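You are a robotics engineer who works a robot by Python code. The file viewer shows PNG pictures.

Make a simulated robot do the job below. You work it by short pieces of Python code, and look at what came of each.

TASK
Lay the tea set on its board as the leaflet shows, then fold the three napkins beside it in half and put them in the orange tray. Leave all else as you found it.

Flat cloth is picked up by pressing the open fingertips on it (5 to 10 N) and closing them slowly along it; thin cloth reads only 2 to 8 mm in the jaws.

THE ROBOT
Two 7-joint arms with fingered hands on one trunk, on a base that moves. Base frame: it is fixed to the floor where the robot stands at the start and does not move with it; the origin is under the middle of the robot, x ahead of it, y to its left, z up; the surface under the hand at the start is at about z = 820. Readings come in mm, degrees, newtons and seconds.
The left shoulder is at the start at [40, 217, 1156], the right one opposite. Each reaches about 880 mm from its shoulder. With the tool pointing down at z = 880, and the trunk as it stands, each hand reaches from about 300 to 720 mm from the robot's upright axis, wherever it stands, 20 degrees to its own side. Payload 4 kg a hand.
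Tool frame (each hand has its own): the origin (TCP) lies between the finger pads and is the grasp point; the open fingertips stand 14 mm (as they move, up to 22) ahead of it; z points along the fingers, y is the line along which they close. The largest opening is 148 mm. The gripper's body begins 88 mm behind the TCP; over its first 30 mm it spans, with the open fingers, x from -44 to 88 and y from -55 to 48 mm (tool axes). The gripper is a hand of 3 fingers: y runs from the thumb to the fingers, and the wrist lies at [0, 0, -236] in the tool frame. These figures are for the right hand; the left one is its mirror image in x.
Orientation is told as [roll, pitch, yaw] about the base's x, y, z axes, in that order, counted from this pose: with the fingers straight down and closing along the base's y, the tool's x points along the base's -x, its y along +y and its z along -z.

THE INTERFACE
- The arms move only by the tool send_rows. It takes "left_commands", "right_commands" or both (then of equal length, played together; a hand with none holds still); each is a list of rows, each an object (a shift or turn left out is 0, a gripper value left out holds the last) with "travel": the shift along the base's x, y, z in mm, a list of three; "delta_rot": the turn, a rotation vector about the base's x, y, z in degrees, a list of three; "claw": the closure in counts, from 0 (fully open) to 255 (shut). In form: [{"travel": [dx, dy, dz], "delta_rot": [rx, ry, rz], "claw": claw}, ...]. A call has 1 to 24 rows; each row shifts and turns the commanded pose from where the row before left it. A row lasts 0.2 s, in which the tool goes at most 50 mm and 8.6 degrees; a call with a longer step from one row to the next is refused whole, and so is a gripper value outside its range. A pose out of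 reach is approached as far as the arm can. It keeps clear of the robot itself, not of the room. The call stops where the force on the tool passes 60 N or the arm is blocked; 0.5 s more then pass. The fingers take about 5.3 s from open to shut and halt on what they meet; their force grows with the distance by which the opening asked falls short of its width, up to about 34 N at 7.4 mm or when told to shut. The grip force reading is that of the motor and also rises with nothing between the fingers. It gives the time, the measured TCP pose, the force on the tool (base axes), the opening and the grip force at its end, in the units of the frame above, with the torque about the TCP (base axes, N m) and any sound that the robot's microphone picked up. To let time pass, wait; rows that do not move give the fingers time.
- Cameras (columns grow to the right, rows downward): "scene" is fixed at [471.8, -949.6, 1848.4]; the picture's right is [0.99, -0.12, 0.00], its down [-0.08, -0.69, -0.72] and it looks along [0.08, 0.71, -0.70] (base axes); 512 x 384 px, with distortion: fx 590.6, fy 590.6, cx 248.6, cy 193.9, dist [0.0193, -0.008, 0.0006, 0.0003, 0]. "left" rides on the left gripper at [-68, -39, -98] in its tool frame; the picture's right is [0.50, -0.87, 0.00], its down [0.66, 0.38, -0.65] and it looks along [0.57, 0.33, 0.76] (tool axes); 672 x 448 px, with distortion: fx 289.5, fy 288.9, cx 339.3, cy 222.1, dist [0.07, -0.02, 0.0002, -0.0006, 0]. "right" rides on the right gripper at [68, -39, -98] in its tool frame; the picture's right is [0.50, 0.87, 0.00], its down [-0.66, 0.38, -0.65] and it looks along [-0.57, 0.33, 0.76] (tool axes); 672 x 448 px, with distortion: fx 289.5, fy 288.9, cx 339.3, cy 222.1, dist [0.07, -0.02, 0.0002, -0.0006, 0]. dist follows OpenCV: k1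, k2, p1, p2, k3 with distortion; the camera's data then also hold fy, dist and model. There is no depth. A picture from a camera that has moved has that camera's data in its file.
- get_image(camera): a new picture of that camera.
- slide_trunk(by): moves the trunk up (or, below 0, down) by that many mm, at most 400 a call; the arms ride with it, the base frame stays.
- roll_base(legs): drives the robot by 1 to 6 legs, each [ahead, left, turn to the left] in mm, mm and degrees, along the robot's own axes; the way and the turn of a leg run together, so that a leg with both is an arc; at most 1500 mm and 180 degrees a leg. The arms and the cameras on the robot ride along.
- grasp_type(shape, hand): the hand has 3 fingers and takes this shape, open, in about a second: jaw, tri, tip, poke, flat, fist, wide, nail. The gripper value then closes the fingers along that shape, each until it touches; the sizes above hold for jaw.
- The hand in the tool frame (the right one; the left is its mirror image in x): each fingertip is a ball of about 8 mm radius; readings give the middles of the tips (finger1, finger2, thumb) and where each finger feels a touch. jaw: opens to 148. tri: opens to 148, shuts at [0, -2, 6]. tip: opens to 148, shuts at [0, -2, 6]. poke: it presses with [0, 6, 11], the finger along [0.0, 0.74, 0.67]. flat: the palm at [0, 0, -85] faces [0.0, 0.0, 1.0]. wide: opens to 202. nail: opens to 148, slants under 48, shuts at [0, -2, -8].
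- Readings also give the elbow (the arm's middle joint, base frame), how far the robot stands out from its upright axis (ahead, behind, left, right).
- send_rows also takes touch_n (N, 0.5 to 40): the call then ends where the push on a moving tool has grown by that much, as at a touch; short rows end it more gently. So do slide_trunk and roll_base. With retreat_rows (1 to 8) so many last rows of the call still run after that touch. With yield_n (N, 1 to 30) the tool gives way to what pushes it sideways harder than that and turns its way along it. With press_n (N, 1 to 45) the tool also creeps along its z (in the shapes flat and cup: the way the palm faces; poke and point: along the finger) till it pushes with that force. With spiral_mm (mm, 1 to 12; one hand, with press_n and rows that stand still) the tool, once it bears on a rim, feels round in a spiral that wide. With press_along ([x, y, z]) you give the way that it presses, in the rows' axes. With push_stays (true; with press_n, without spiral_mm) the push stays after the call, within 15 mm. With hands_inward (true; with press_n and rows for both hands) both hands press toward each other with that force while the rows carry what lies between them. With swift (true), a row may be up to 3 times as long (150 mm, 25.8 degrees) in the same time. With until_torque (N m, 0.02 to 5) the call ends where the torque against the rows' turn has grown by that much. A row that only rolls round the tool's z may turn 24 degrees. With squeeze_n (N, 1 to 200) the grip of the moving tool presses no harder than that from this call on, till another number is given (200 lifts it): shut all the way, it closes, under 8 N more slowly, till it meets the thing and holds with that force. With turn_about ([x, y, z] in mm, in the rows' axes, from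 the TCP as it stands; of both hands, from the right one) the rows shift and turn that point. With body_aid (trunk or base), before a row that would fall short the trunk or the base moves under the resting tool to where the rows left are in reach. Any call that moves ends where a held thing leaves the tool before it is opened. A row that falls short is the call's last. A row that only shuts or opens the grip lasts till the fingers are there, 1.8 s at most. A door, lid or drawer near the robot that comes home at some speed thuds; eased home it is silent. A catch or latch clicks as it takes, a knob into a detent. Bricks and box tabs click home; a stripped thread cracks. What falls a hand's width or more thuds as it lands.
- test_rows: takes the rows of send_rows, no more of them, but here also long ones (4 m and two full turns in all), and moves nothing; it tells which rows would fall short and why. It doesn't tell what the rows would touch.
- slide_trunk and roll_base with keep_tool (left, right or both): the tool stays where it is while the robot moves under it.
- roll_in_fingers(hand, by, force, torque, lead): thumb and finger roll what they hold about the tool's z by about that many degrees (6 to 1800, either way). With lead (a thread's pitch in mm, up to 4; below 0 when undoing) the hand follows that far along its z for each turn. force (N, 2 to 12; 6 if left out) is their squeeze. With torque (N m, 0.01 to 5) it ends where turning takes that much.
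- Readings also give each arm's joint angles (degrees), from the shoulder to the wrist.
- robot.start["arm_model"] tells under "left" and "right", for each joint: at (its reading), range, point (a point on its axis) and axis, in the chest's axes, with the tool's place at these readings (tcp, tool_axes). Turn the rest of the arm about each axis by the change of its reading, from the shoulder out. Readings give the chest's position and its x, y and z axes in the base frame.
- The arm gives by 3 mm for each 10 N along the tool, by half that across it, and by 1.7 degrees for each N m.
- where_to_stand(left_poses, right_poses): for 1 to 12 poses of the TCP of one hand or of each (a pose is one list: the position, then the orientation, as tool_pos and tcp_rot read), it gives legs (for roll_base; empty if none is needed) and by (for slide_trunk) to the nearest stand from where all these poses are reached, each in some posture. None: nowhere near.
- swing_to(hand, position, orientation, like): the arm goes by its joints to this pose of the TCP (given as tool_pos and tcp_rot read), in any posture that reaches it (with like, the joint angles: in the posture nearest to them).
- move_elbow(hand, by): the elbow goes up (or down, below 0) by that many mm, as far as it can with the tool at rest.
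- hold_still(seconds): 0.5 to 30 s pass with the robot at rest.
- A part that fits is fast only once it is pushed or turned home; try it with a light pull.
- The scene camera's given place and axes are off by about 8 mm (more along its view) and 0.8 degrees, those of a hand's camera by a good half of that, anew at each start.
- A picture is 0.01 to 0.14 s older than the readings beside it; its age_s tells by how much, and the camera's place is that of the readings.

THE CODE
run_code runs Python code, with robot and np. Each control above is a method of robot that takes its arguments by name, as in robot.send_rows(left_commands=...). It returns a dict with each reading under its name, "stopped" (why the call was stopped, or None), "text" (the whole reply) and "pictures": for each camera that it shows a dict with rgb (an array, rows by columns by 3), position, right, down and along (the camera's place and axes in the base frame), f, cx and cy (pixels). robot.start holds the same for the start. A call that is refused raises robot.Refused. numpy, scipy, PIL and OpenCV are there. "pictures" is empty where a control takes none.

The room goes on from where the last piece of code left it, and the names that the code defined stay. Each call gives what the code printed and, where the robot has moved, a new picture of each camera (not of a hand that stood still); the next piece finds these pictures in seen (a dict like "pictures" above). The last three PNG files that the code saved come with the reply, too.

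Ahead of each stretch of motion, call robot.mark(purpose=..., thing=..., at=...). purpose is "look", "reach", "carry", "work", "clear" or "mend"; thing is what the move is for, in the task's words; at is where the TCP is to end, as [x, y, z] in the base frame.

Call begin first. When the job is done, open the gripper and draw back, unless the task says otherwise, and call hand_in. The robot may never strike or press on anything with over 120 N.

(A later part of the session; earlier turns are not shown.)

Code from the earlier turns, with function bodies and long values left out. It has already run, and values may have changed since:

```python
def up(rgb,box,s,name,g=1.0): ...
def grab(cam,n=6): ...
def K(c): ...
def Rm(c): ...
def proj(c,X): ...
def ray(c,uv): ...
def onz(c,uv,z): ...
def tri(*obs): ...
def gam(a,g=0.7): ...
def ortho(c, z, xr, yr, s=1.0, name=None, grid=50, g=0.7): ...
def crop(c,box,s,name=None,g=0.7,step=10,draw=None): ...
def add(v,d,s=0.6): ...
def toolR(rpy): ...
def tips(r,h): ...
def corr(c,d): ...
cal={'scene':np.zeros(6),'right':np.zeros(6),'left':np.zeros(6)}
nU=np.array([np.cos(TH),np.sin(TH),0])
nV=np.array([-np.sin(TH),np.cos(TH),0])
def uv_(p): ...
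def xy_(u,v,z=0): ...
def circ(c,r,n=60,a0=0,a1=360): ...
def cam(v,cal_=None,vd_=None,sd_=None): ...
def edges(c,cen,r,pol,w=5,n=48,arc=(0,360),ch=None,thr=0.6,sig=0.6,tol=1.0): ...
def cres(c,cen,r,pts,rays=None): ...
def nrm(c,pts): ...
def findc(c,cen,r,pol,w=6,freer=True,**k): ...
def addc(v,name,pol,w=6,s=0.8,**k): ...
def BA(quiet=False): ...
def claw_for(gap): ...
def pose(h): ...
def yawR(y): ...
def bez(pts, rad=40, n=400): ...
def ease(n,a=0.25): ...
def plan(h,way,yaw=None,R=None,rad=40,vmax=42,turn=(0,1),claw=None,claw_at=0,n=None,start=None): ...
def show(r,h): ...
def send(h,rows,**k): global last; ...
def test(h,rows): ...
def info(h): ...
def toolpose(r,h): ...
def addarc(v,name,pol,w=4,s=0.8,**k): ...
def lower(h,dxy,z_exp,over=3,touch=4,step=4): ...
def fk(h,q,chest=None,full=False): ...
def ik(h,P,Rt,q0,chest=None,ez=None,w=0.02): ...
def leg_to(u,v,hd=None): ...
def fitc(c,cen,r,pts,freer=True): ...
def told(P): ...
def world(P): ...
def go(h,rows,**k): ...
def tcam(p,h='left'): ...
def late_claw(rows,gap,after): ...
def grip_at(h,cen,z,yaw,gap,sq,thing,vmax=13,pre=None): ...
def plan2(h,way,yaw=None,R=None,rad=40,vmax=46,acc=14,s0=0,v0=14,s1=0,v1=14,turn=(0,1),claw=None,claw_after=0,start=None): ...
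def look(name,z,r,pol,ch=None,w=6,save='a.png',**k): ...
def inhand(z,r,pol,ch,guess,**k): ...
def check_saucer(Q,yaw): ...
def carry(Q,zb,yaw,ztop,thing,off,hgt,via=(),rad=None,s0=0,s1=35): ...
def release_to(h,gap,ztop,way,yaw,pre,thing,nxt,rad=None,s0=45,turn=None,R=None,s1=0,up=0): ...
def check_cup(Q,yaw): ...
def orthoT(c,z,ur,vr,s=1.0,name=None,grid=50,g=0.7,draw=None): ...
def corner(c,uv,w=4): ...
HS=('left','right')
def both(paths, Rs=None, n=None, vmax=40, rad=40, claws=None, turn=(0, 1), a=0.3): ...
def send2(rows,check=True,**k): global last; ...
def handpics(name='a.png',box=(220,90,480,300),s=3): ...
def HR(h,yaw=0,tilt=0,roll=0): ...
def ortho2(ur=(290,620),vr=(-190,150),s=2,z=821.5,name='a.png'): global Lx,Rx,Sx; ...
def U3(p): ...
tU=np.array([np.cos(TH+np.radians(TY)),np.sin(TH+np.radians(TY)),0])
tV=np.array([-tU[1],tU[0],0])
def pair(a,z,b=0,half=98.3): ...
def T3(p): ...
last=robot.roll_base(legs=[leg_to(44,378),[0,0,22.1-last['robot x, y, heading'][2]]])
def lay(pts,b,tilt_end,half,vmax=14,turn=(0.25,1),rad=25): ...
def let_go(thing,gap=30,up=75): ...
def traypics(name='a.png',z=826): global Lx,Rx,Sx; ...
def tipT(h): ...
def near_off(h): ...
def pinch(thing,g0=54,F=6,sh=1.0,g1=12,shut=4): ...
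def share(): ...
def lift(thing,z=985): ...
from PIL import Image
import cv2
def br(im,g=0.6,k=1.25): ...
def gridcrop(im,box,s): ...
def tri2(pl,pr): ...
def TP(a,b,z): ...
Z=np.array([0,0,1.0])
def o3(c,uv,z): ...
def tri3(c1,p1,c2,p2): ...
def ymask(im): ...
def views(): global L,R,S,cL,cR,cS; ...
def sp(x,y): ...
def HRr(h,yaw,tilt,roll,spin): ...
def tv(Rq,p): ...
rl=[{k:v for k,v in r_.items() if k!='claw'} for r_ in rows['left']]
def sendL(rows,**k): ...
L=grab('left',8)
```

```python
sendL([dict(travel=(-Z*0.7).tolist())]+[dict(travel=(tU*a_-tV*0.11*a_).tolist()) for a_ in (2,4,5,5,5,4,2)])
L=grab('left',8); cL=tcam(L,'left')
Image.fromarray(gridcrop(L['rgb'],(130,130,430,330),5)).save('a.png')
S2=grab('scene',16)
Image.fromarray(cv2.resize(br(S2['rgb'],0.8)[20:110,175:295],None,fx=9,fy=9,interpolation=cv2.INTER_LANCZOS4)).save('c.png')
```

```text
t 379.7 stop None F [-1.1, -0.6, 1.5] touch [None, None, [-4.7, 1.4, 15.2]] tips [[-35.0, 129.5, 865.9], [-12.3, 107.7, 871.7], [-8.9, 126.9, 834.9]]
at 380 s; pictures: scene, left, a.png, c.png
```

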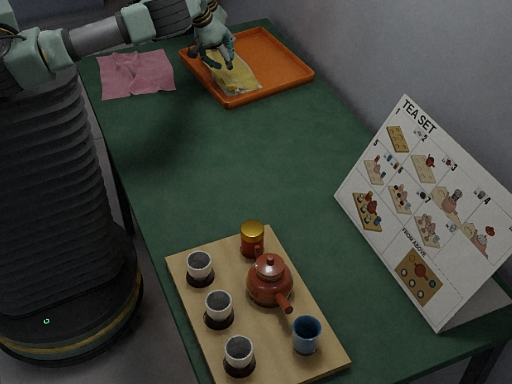

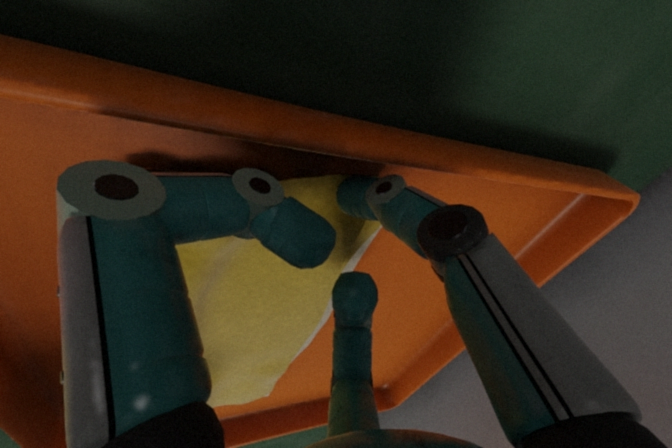

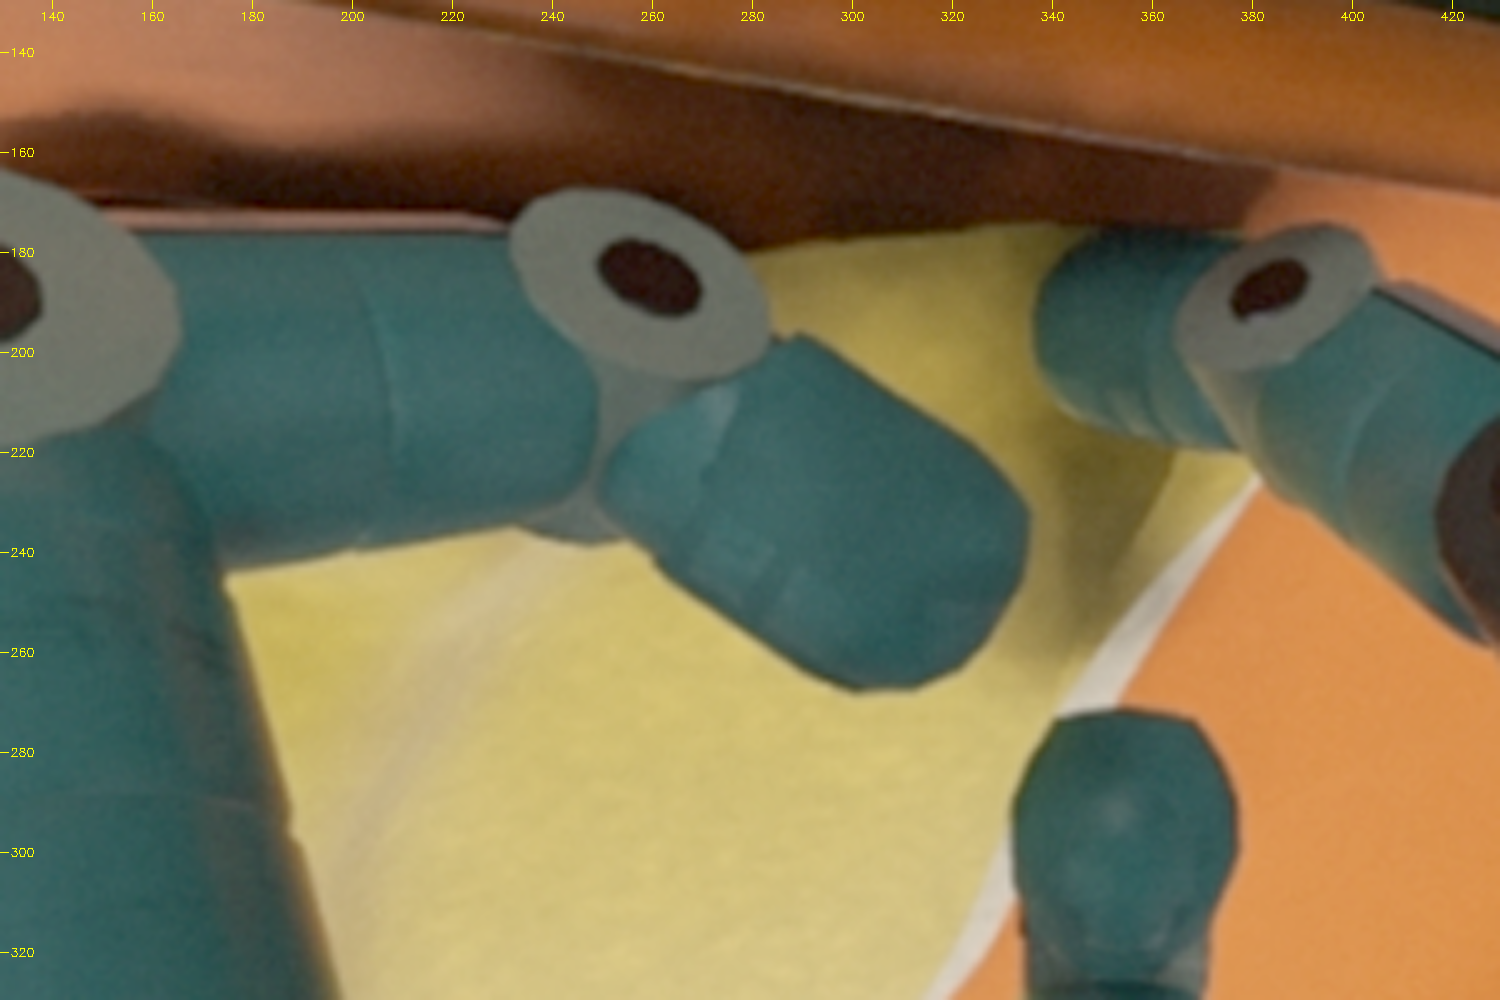

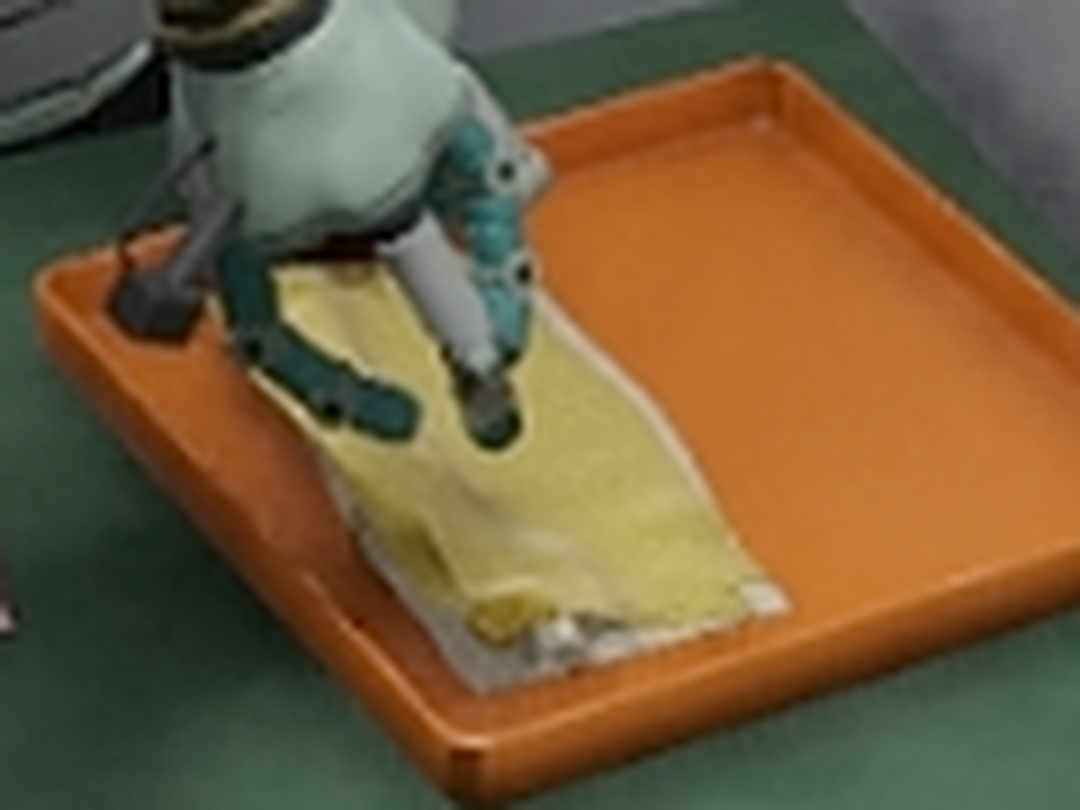

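```python
S2=grab('scene',40); cS=corr(S2,cal['scene'])
im=orthoT(cS,821.5,(290,620),(380,730),s=2.6,g=0.7)
Image.fromarray(np.asarray(im)).save('a.png')
Image.fromarray(cv2.resize(br(S2['rgb'],0.8)[38:108,85:185],None,fx=12,fy=12,interpolation=cv2.INTER_LANCZOS4)).save('c.png')
```

```text
at 380 s; pictures: a.png, c.png
```

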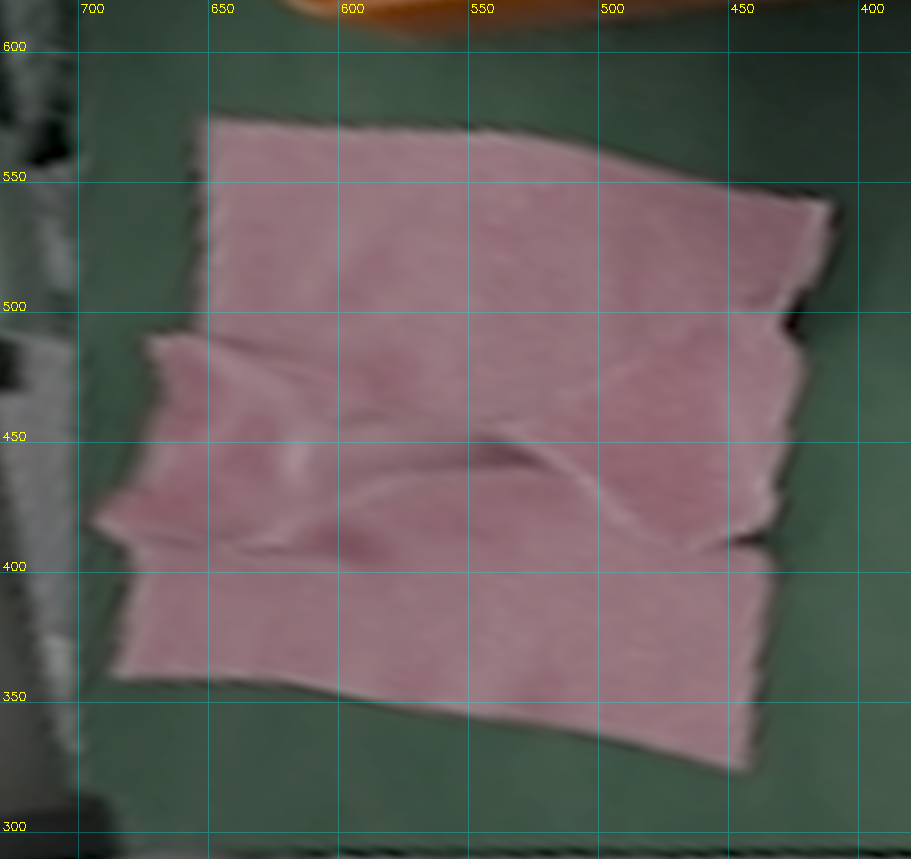

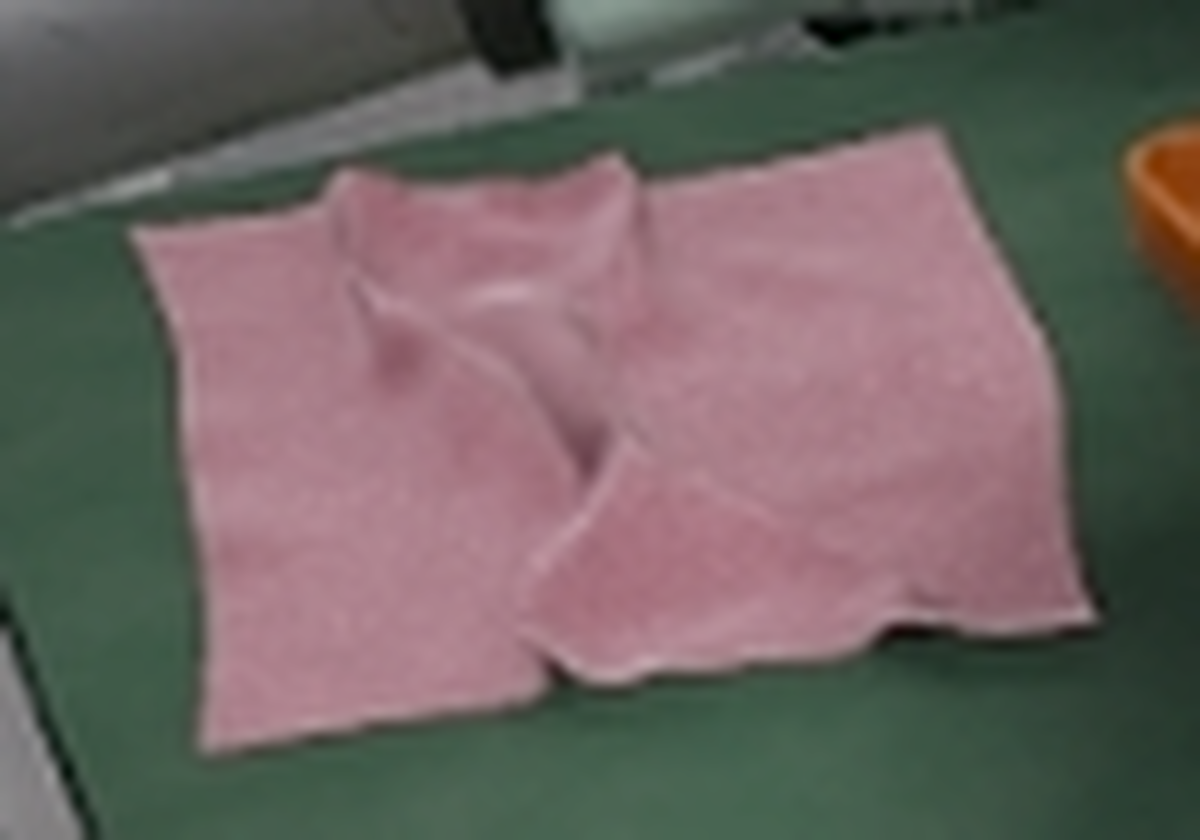

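```python
RpL=HRr('left',-1,0,2,10); RpR=HR('right',-1,16,6)
offL=tv(RpL,[0,3.3,4.8]); offR=tv(RpR,[8.5,4.5,3.0])
print('right near tip offset u,v,z',offR@nU,offR@nV,offR[2])
hl=xy_(369,675,850)-offL; hr=xy_(531,423,852)-offR
P={h:pose(h)[0] for h in HS}
rows=both({'left':[P['left']+Z*85-tU*10,hl+Z*60+nU*30,hl],'right':[hr+Z*60+nU*20,hr]},{'left':RpL,'right':RpR},vmax=32,rad=60,claws=claw_for(14),turn=(0.15,0.9))
for r_ in rows['left']: r_.pop('claw',None)
ex={'left':rows['left']+[dict(travel=(-Z*19).tolist()),dict(travel=(-nU*33+nV*5).tolist())],'right':rows['right']+[dict(travel=(-Z*21).tolist()),dict(travel=(nU*31-nV*5).tolist())]}
print(len(rows['left']),robot.test_rows(left_commands=ex['left'],right_commands=ex['right'])['text'][:600])
```

```text
right near tip offset u,v,z -7.144956264324409 4.287112768095554 -5.663061371248196
20 every row is in reach
left fingertips at the last pose, as now bent (base frame): [[106.0, 740.0, 866.0], [139.0, 744.0, 866.0], [121.0, 752.0, 828.0]]
right fingertips at the last pose, as now bent (base frame): [[405.0, 568.0, 824.0], [440.0, 578.0, 835.0], [430.0, 542.0, 833.0]]
at 380 s; pictures: scene
```

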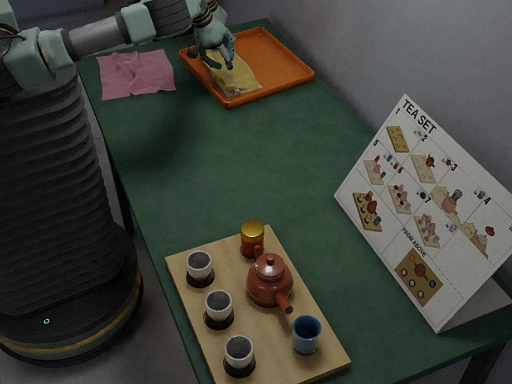

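```python
robot.mark(purpose='mend',thing='pink napkin',at=hr.round(1).tolist())
send2(rows,check=False)
def tipU(h):
    p,Rq=pose(h); out=[]
    for t in last[h+'_fingertips']:
        q=p+tv(Rq,t); out.append(np.r_[uv_(q),q[2]].round(1).tolist())
    return out
print(tipU('left'),tipU('right'))
ortho2(ur=(290,620),vr=(380,720),s=1.7)
```

```text
t 385.0 stop None rows 20
   left [369.4 678.3] 853.6 [-2.1, 0.0, -174.0] F [-0.2, 0.2, 0.8] gap 0.0 grip 0.0 touch None q [104, 56, -124, 135, -125, 84, 128]
   right [538.4 418.8] 857.0 [-6.1, -16.1, 16.2] F [-0.2, 0.4, 0.4] gap 13.0 grip 0.1 touch None q [98, 6, -114, 100, -128, 90, 167]
[[352.3, 671.8, 884.7], [383.6, 665.0, 884.8], [369.0, 678.3, 848.2]] [[529.4, 424.6, 847.5], [552.5, 425.7, 854.7], [539.0, 402.7, 852.6]]
at 385 s; pictures: scene, right, left, a.png
```

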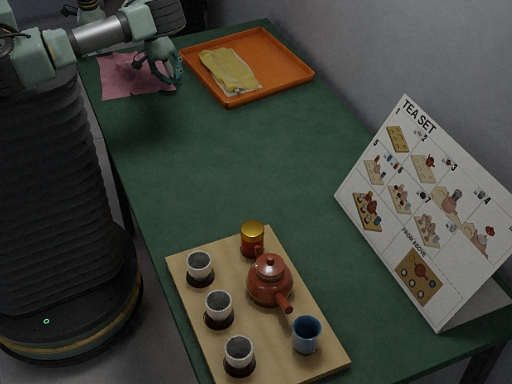

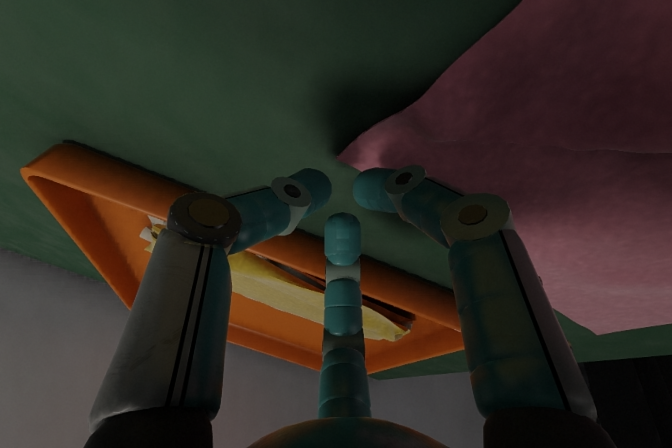

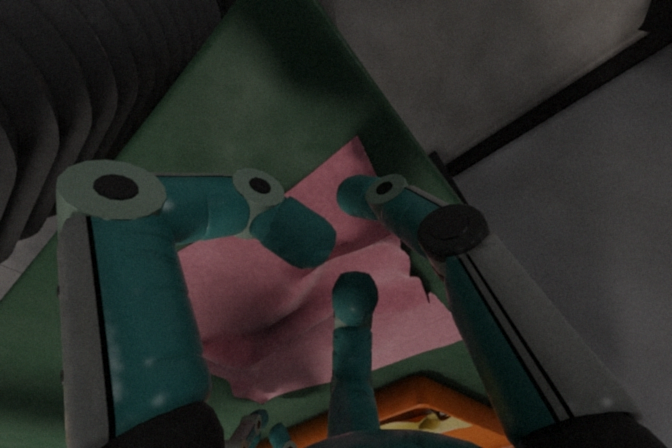

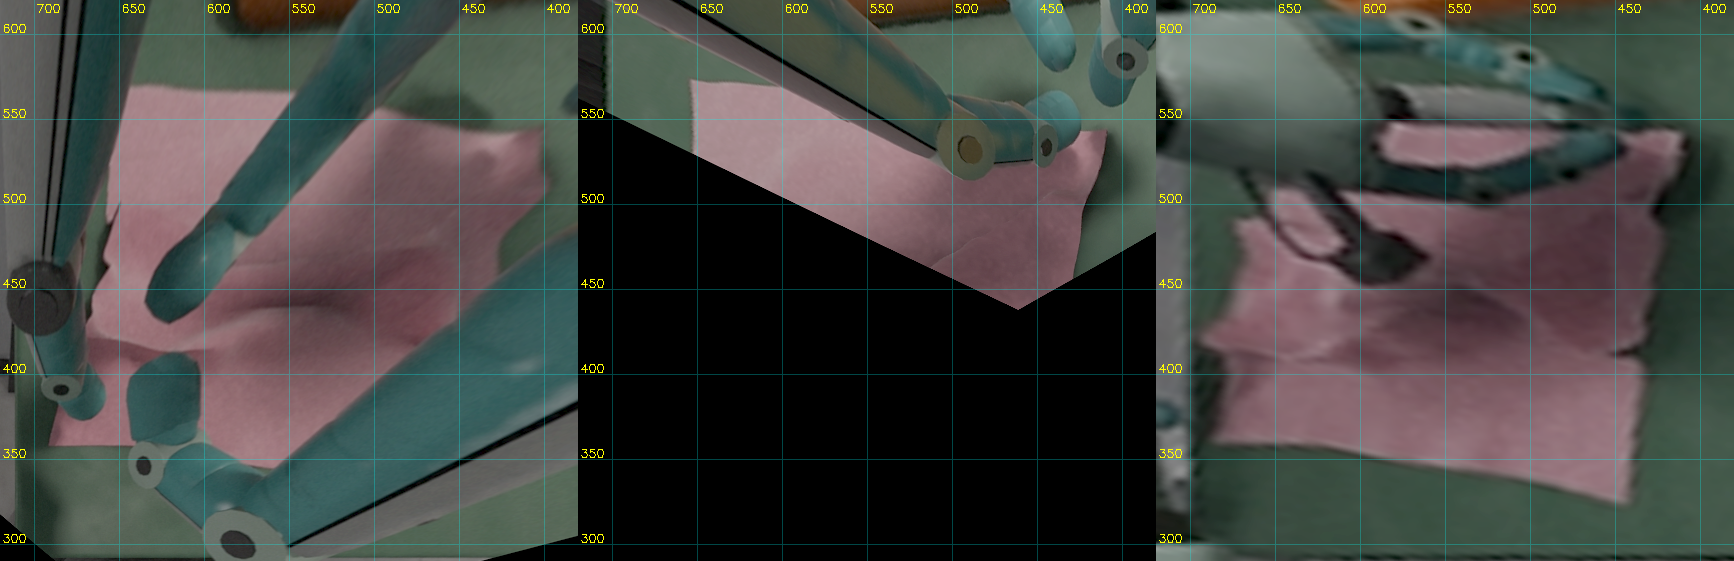

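```python
robot.mark(purpose='mend',thing='pink napkin',at=(hr+nU*31-Z*17).round(1).tolist())
dn=[dict(travel=(-Z*d).tolist()) for d in (4,6,4)]
send2({'left':dn,'right':dn},check=False)
dl=(-nU*0.987+nV*0.12); dr=(nU*0.99-nV*0.10)
st=(0,0,0,2,4,5,5,5,5,4,2)
send2({'left':[dict(travel=(dl*s_*33/32).tolist()) for s_ in st],'right':[dict(travel=(dr*s_*30/32).tolist()) for s_ in st]},check=False,press_n=4.5,press_along=[0,0,-1])
print(tipU('left'),tipU('right'))
ortho2(ur=(290,620),vr=(380,720),s=1.7)
```

```text
t 386.1 stop None rows 3
   left [369.2 678.5] 839.3 [-2.1, 0.1, -174.1] F [-0.3, 0.3, 0.6] gap 0.0 grip 0.0 touch None q [102, 56, -124, 134, -128, 83, 129]
   right [538.8 419.2] 843.5 [-6.2, -16.1, 16.2] F [0.3, 0.3, 0.4] gap 13.0 grip 0.1 touch None q [96, 6, -114, 99, -129, 89, 167]
t 389.0 stop None rows 11
   left [338.2 681.7] 835.2 [-2.1, 0.3, -174.1] F [2.9, 0.4, 5.8] gap 0.0 grip 0.1 touch None q [101, 59, -125, 140, -132, 84, 132]
   right [566.4 416.3] 838.8 [-6.0, -15.8, 16.3] F [-4.0, -0.5, 5.9] gap 13.9 grip 0.1 touch None q [95, 6, -114, 93, -128, 87, 162]
[[321.0, 675.2, 866.2], [352.2, 668.4, 866.5], [338.6, 680.9, 828.6]] [[555.8, 423.7, 828.8], [580.6, 423.2, 836.5], [567.1, 400.2, 834.4]]
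at 389 s; pictures: scene, right, left, a.png
```

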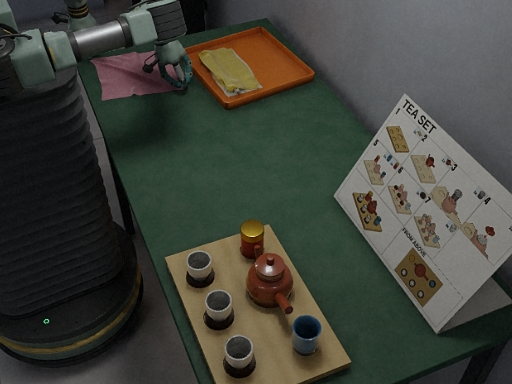

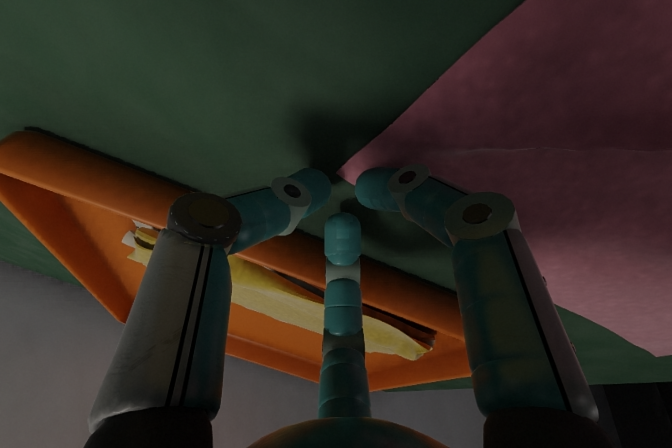

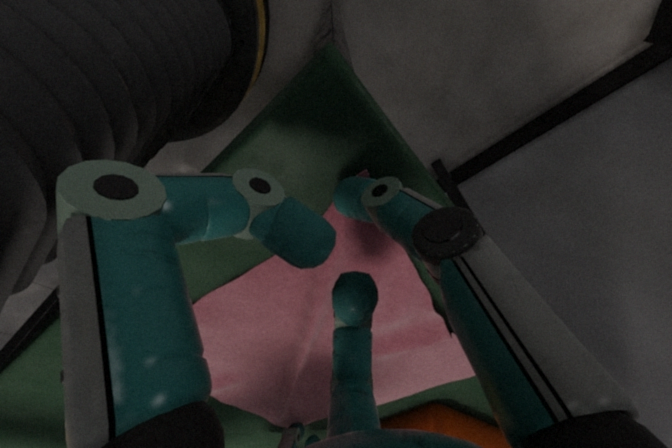

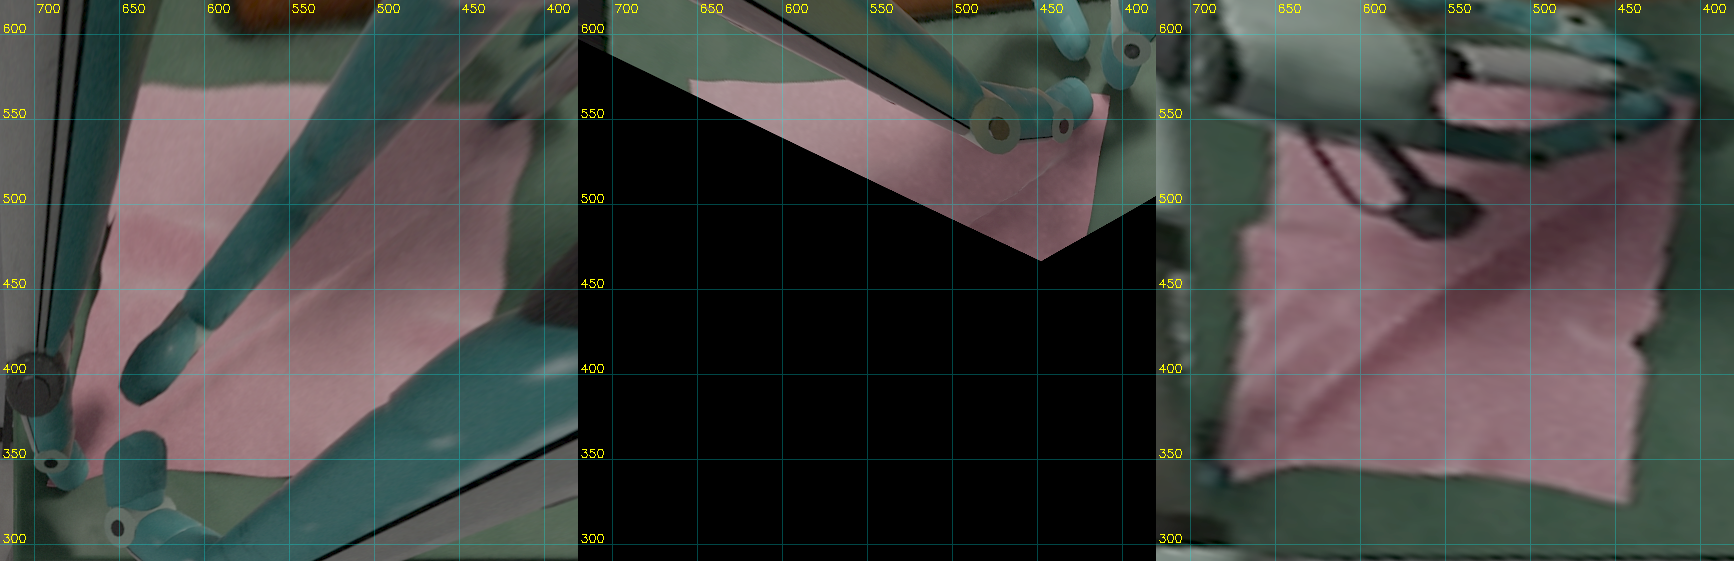

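```python
hov={'left':xy_(453,652,880),'right':xy_(439,440,880)}
robot.mark(purpose='reach',thing='pink napkin',at=xy_(439,440,846).round(1).tolist())
P={h:pose(h)[0] for h in HS}
rows=both({h:[P[h]+Z*45,hov[h]] for h in HS},{'left':HR('left',-5,0.7,4),'right':HR('right',-5,1.5,4)},vmax=22,rad=35,claws=claw_for(56),turn=(0.2,1))
for r_ in rows['left']: r_.pop('claw',None)
for r_ in rows['right'][:3]: r_.pop('claw',None)
send2(rows)
r=robot.grasp_type(shape='jaw',hand='left'); last.update({k:v for k,v in r.items() if k!='pictures'})
print(r['left_finger_gap'],r['left_shape'])
ortho2(ur=(290,620),vr=(380,720),s=1.8)
```

```text
t 391.6 stop None rows 10
   left [451.4 652.8] 878.0 [-3.7, 0.4, -167.8] F [-0.4, -0.4, 0.6] gap 0.0 grip 0.1 touch None q [104, 46, -117, 120, -118, 88, 127]
   right [441.4 439.7] 878.5 [-4.2, -2.0, 12.0] F [0.8, 0.7, 0.0] gap 54.9 grip 0.1 touch None q [96, 6, -105, 106, -118, 95, 171]
146.3 jaw
at 392 s; pictures: scene, right, left, a.png
```

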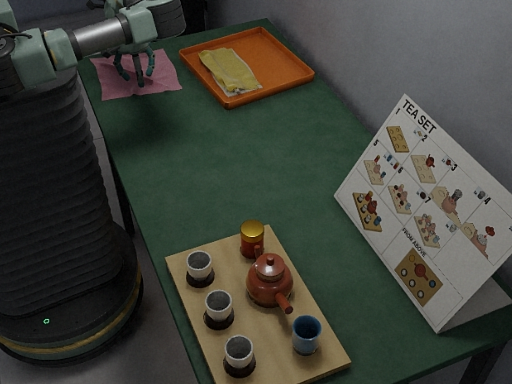

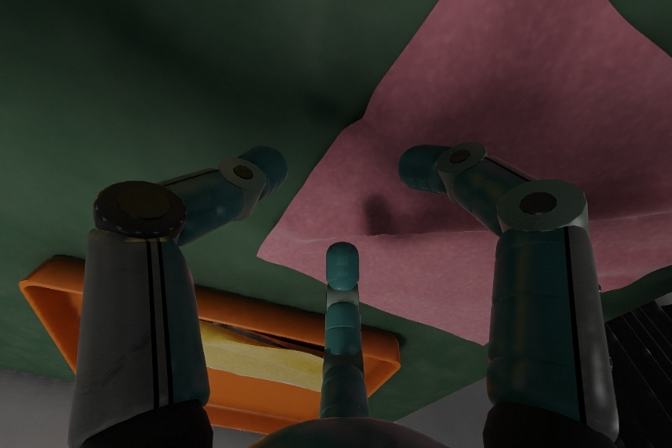

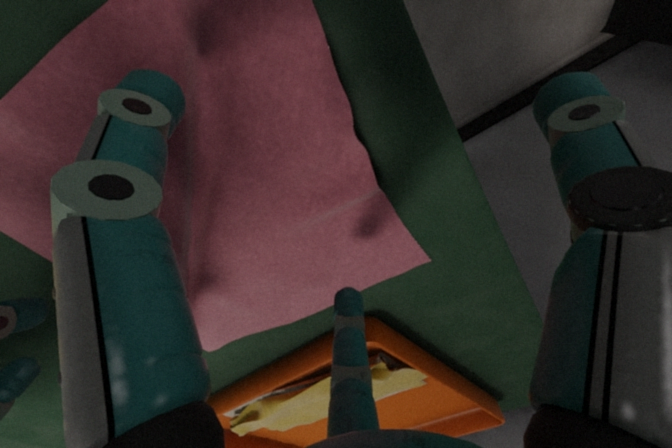

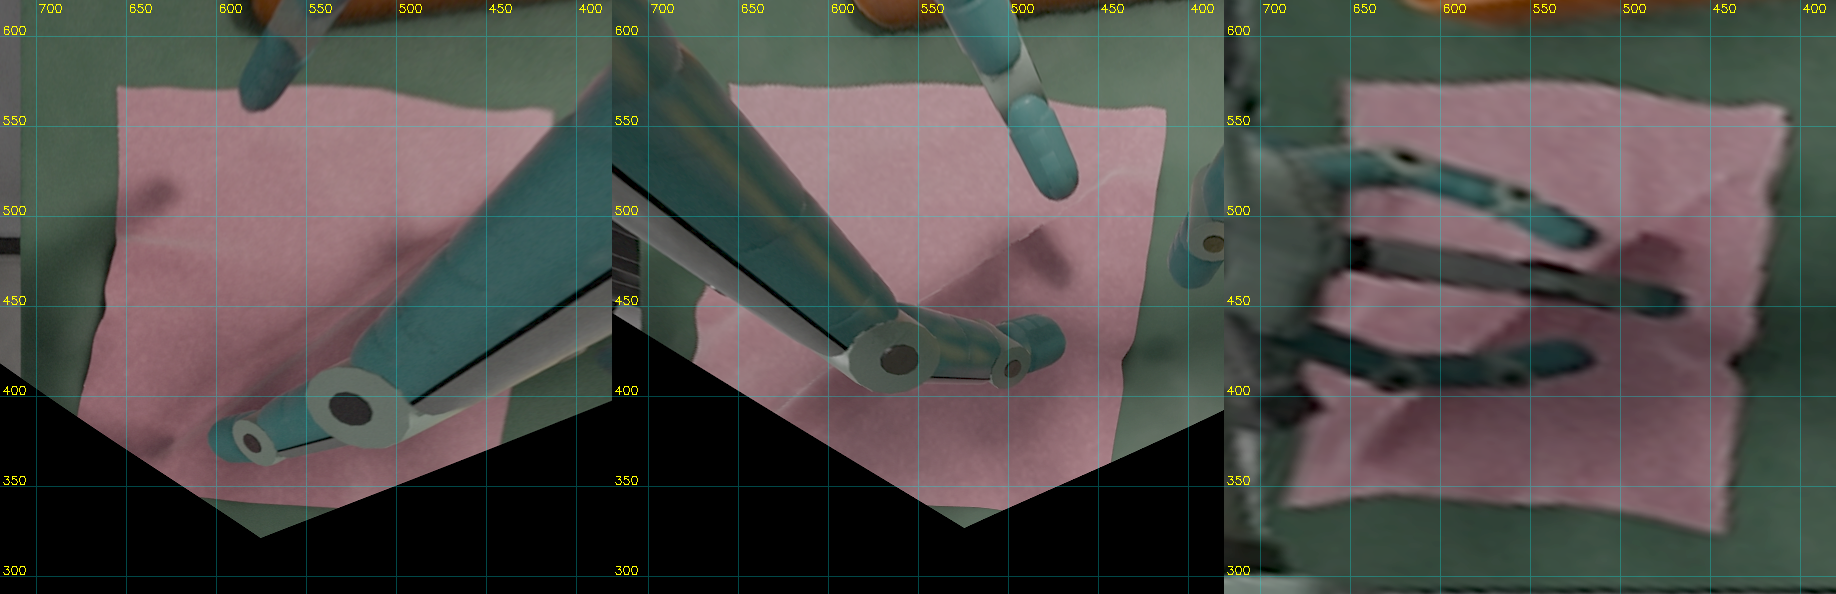

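```python
pin={'left':xy_(452,661.5,846),'right':xy_(436,427,847)}
robot.mark(purpose='reach',thing='pink napkin',at=pin['right'].round(1).tolist())
rows=both({h:[pin[h]] for h in HS},{'left':HR('left',-7,0.8,4),'right':HR('right',-7,1.6,4)},n=10,claws=claw_for(56))
send2(rows)
print(tipU('left'),tipU('right'))
ortho2(ur=(290,620),vr=(380,720),s=1.8)
```

```text
t 394.9 stop None rows 10
   left [452.4 661.2] 846.3 [-4.0, 0.4, -169.8] F [0.1, -0.2, 0.9] gap 54.2 grip 0.1 touch None q [101, 46, -120, 118, -120, 83, 126]
   right [436.2 427.7] 847.4 [-3.9, -1.5, 10.1] F [-0.1, 0.8, 0.6] gap 54.9 grip 0.1 touch None q [91, 8, -105, 108, -123, 96, 173]
[[419.3, 647.5, 838.1], [480.3, 640.8, 839.7], [457.0, 696.7, 842.6]] [[408.1, 450.2, 839.8], [469.4, 441.7, 840.6], [431.3, 391.9, 843.4]]
at 395 s; pictures: scene, right, left, a.png
```

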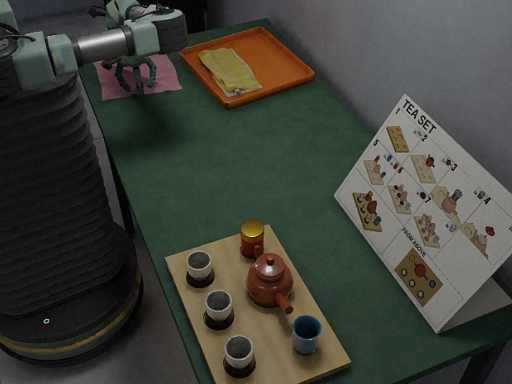

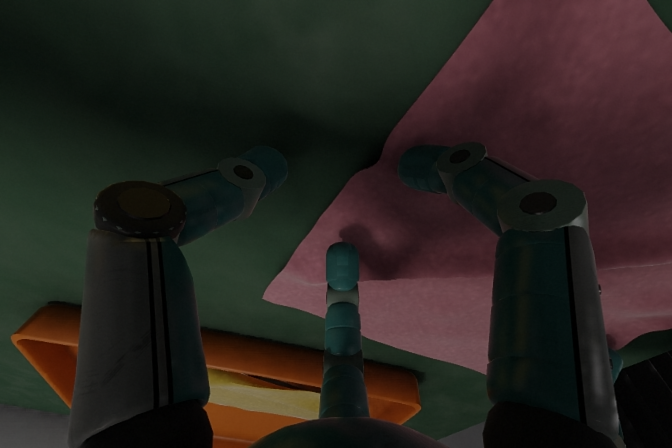

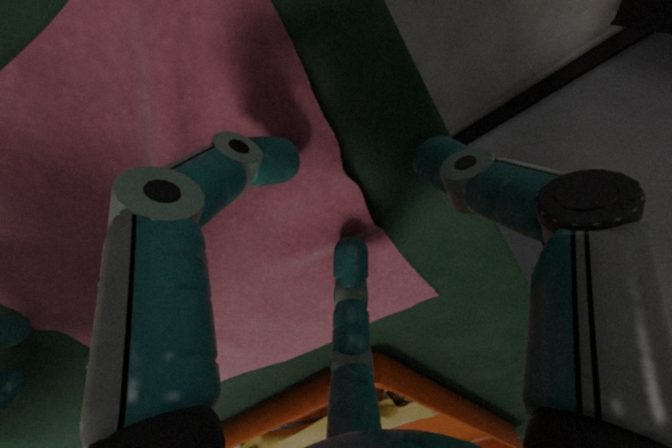

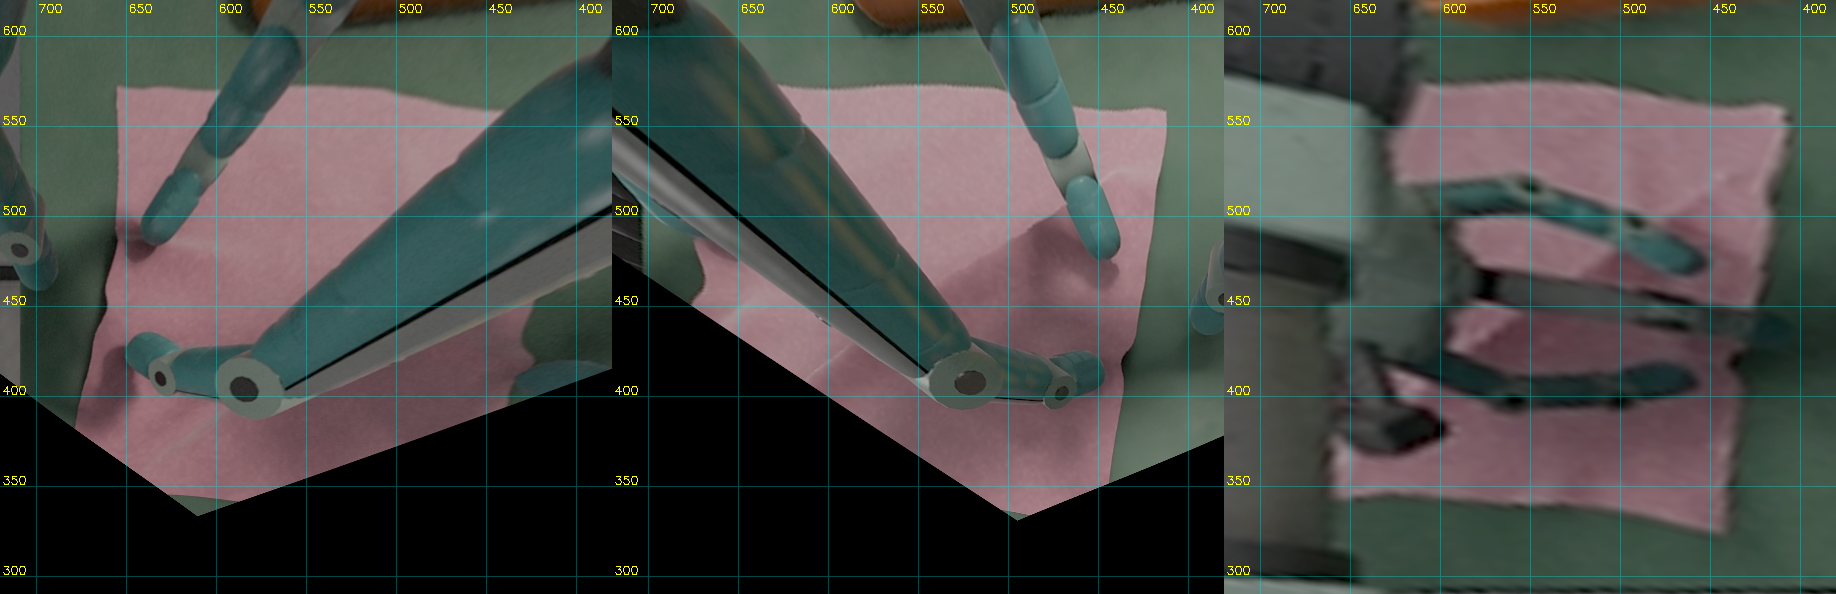

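```python
F0={h:np.array(last[h+'_ft_force']) for h in HS}; T0={h:np.array(last[h+'_ft_torque']) for h in HS}
robot.mark(purpose='work',thing='pink napkin',at=xy_(458,438,832).round(1).tolist())
send2({h:[dict(travel=(-Z*3).tolist()),dict(travel=(-Z*2).tolist())]+[dict(travel=[0,0,0])]*3 for h in HS},check=False,press_n=5.5,squeeze_n=5)
share(); print(tipU('left'),tipU('right'))
```

```text
t 396.6 stop None rows 5
   left [452.8 661. ] 838.8 [-3.9, 0.4, -169.8] F [-0.5, -0.7, 0.8] gap 54.6 grip 0.0 touch None q [100, 46, -120, 118, -121, 83, 126]
   right [436. 427.] 837.6 [-3.8, -1.5, 10.1] F [-0.1, 0.4, 1.0] gap 55.2 grip 0.1 touch None q [90, 8, -105, 108, -124, 95, 174]
left F [-0.6 -0.5 -0.1] cop u -1233 v -641
right F [ 0.  -0.4  0.4] cop u 30 v 268
[[420.2, 647.5, 831.4], [481.7, 640.0, 832.4], [457.4, 696.5, 835.0]] [[407.9, 449.5, 830.0], [469.2, 441.0, 830.8], [431.1, 391.2, 833.6]]
at 397 s; pictures: scene, right, left
```

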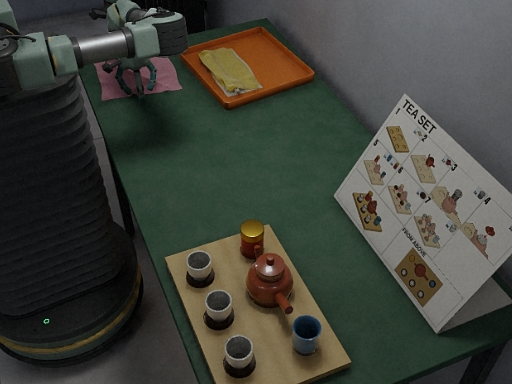

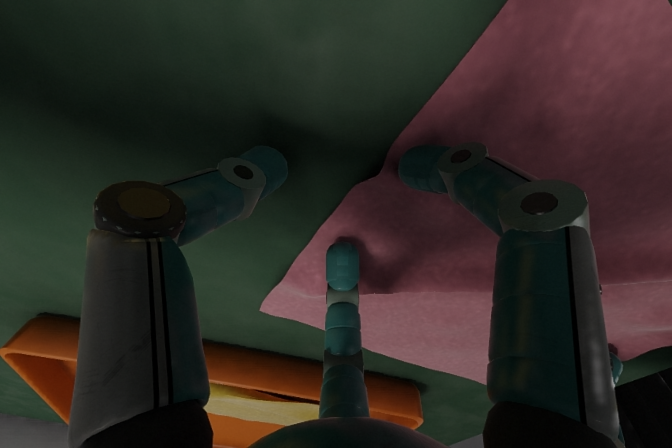

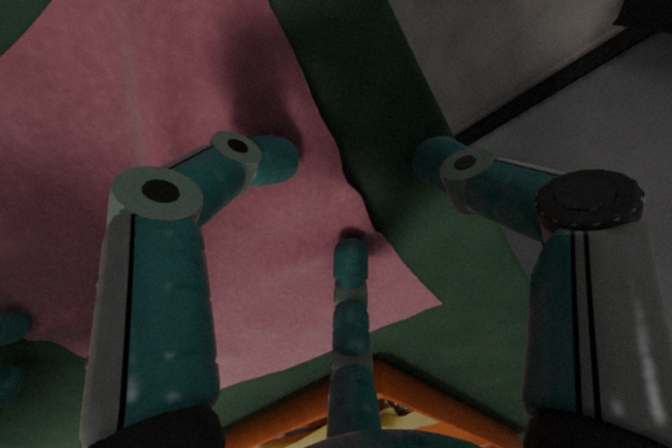

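```python
c7,s7=np.cos(np.radians(-7)),np.sin(np.radians(-7))
eu=nU*c7+nV*s7; ev=-nU*s7+nV*c7
inw7={'left':-ev,'right':ev}
gaps=list(range(52,11,-4))
rows={h:[dict(travel=(-Z*0.8).tolist(),delta_rot=(-nV*0.35).tolist())]*2+[dict(travel=[0,0,0])]*4+[dict(travel=(eu*1.95+inw7[h]*1.15-Z*0.2).tolist(),claw=claw_for(g)) for g in gaps]+[dict(claw=255)]*3 for h in HS}
send2(rows,check=False,press_n=5.5,squeeze_n=5)
print(tipU('left'),tipU('right'))
ortho2(ur=(290,620),vr=(380,720),s=1.8)
```

```text
t 401.9 stop None rows 20
   left [471.6 645.7] 833.0 [-4.3, 1.2, -169.9] F [-2.2, -1.4, 4.8] gap 13.9 grip 5.0 touch None q [98, 42, -119, 114, -122, 82, 127]
   right [459.1 436.8] 837.0 [-4.0, -2.0, 9.9] F [0.8, -1.0, 4.9] gap 0.0 grip 5.2 touch None q [90, 7, -105, 102, -123, 95, 169]
[[460.3, 642.1, 829.9], [478.4, 641.1, 829.5], [472.7, 655.6, 829.2]] [[446.4, 446.2, 832.9], [465.8, 439.6, 830.3], [458.6, 432.8, 830.2]]
at 402 s; pictures: scene, right, left, a.png
```

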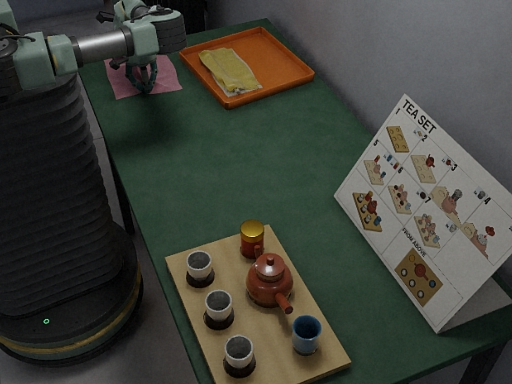

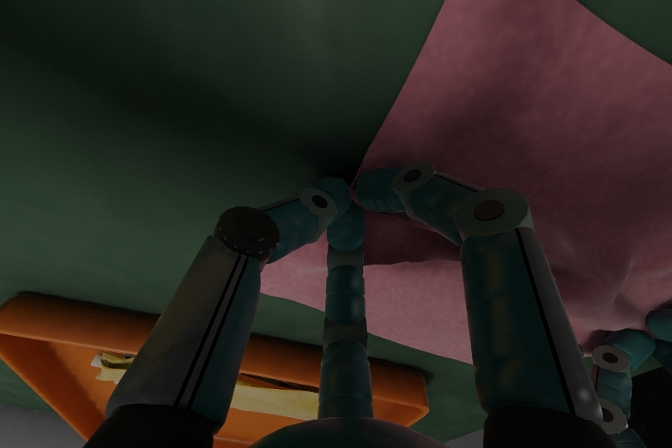

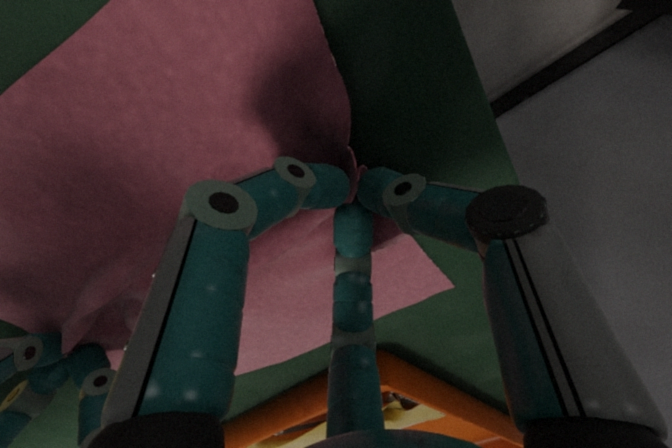

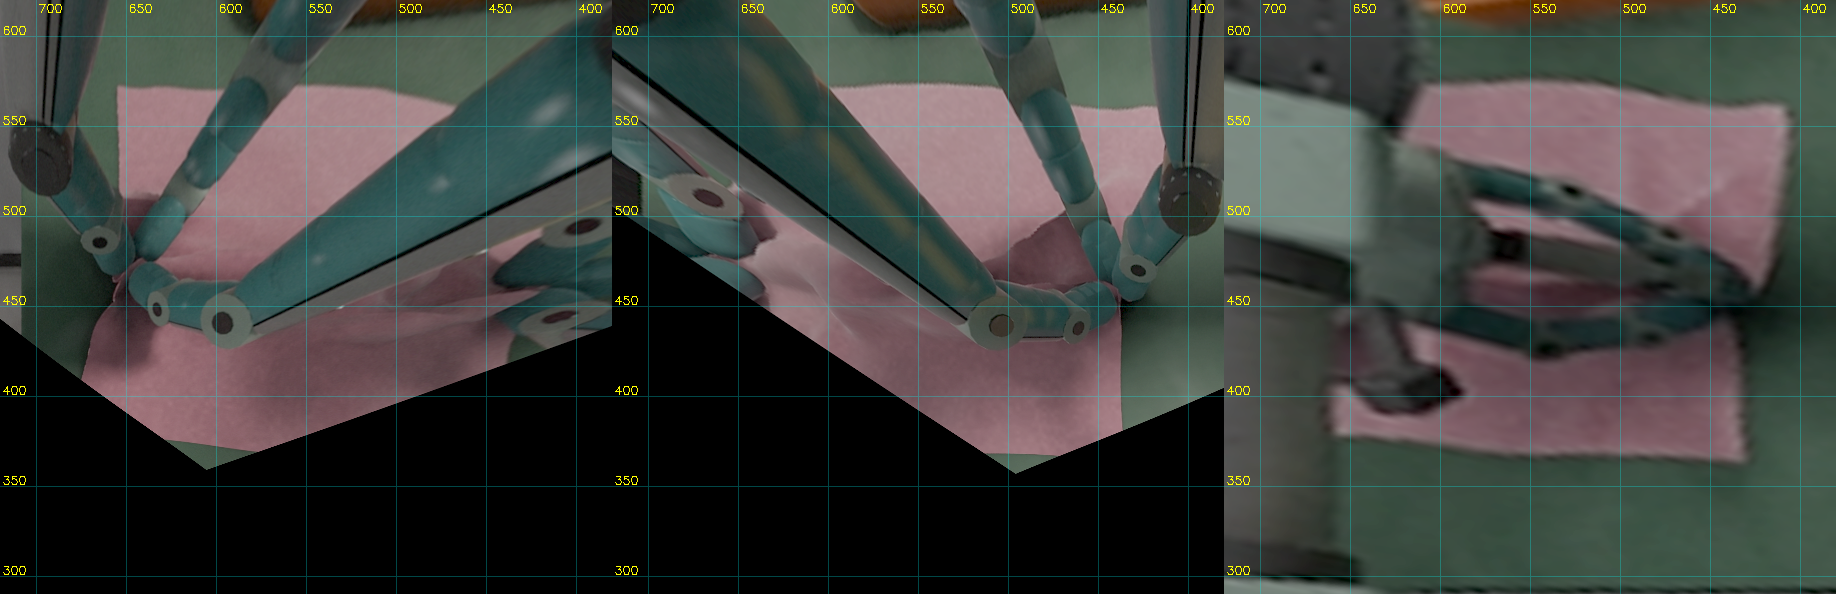

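```python
print(last['right_fingertips'],last.get('right_touch'),last['left_fingertips'])
L=grab('left',12); R=grab('right',12)
Image.fromarray(np.hstack([gridcrop(np.clip(np.asarray(R['rgb'])*1.6,0,255),(290,140,420,270),7),gridcrop(np.clip(np.asarray(L['rgb'])*1.6,0,255),(0,280,130,410),7)])).save('a.png')
```

```text
[[13.9, 8.0, 3.1], [-6.0, 4.1, 6.6], [0.3, -3.5, 7.1]] None [[-10.9, 5.2, 2.5], [7.2, 4.0, 3.4], [-0.2, -9.6, 4.5]]
at 402 s; pictures: a.png
```

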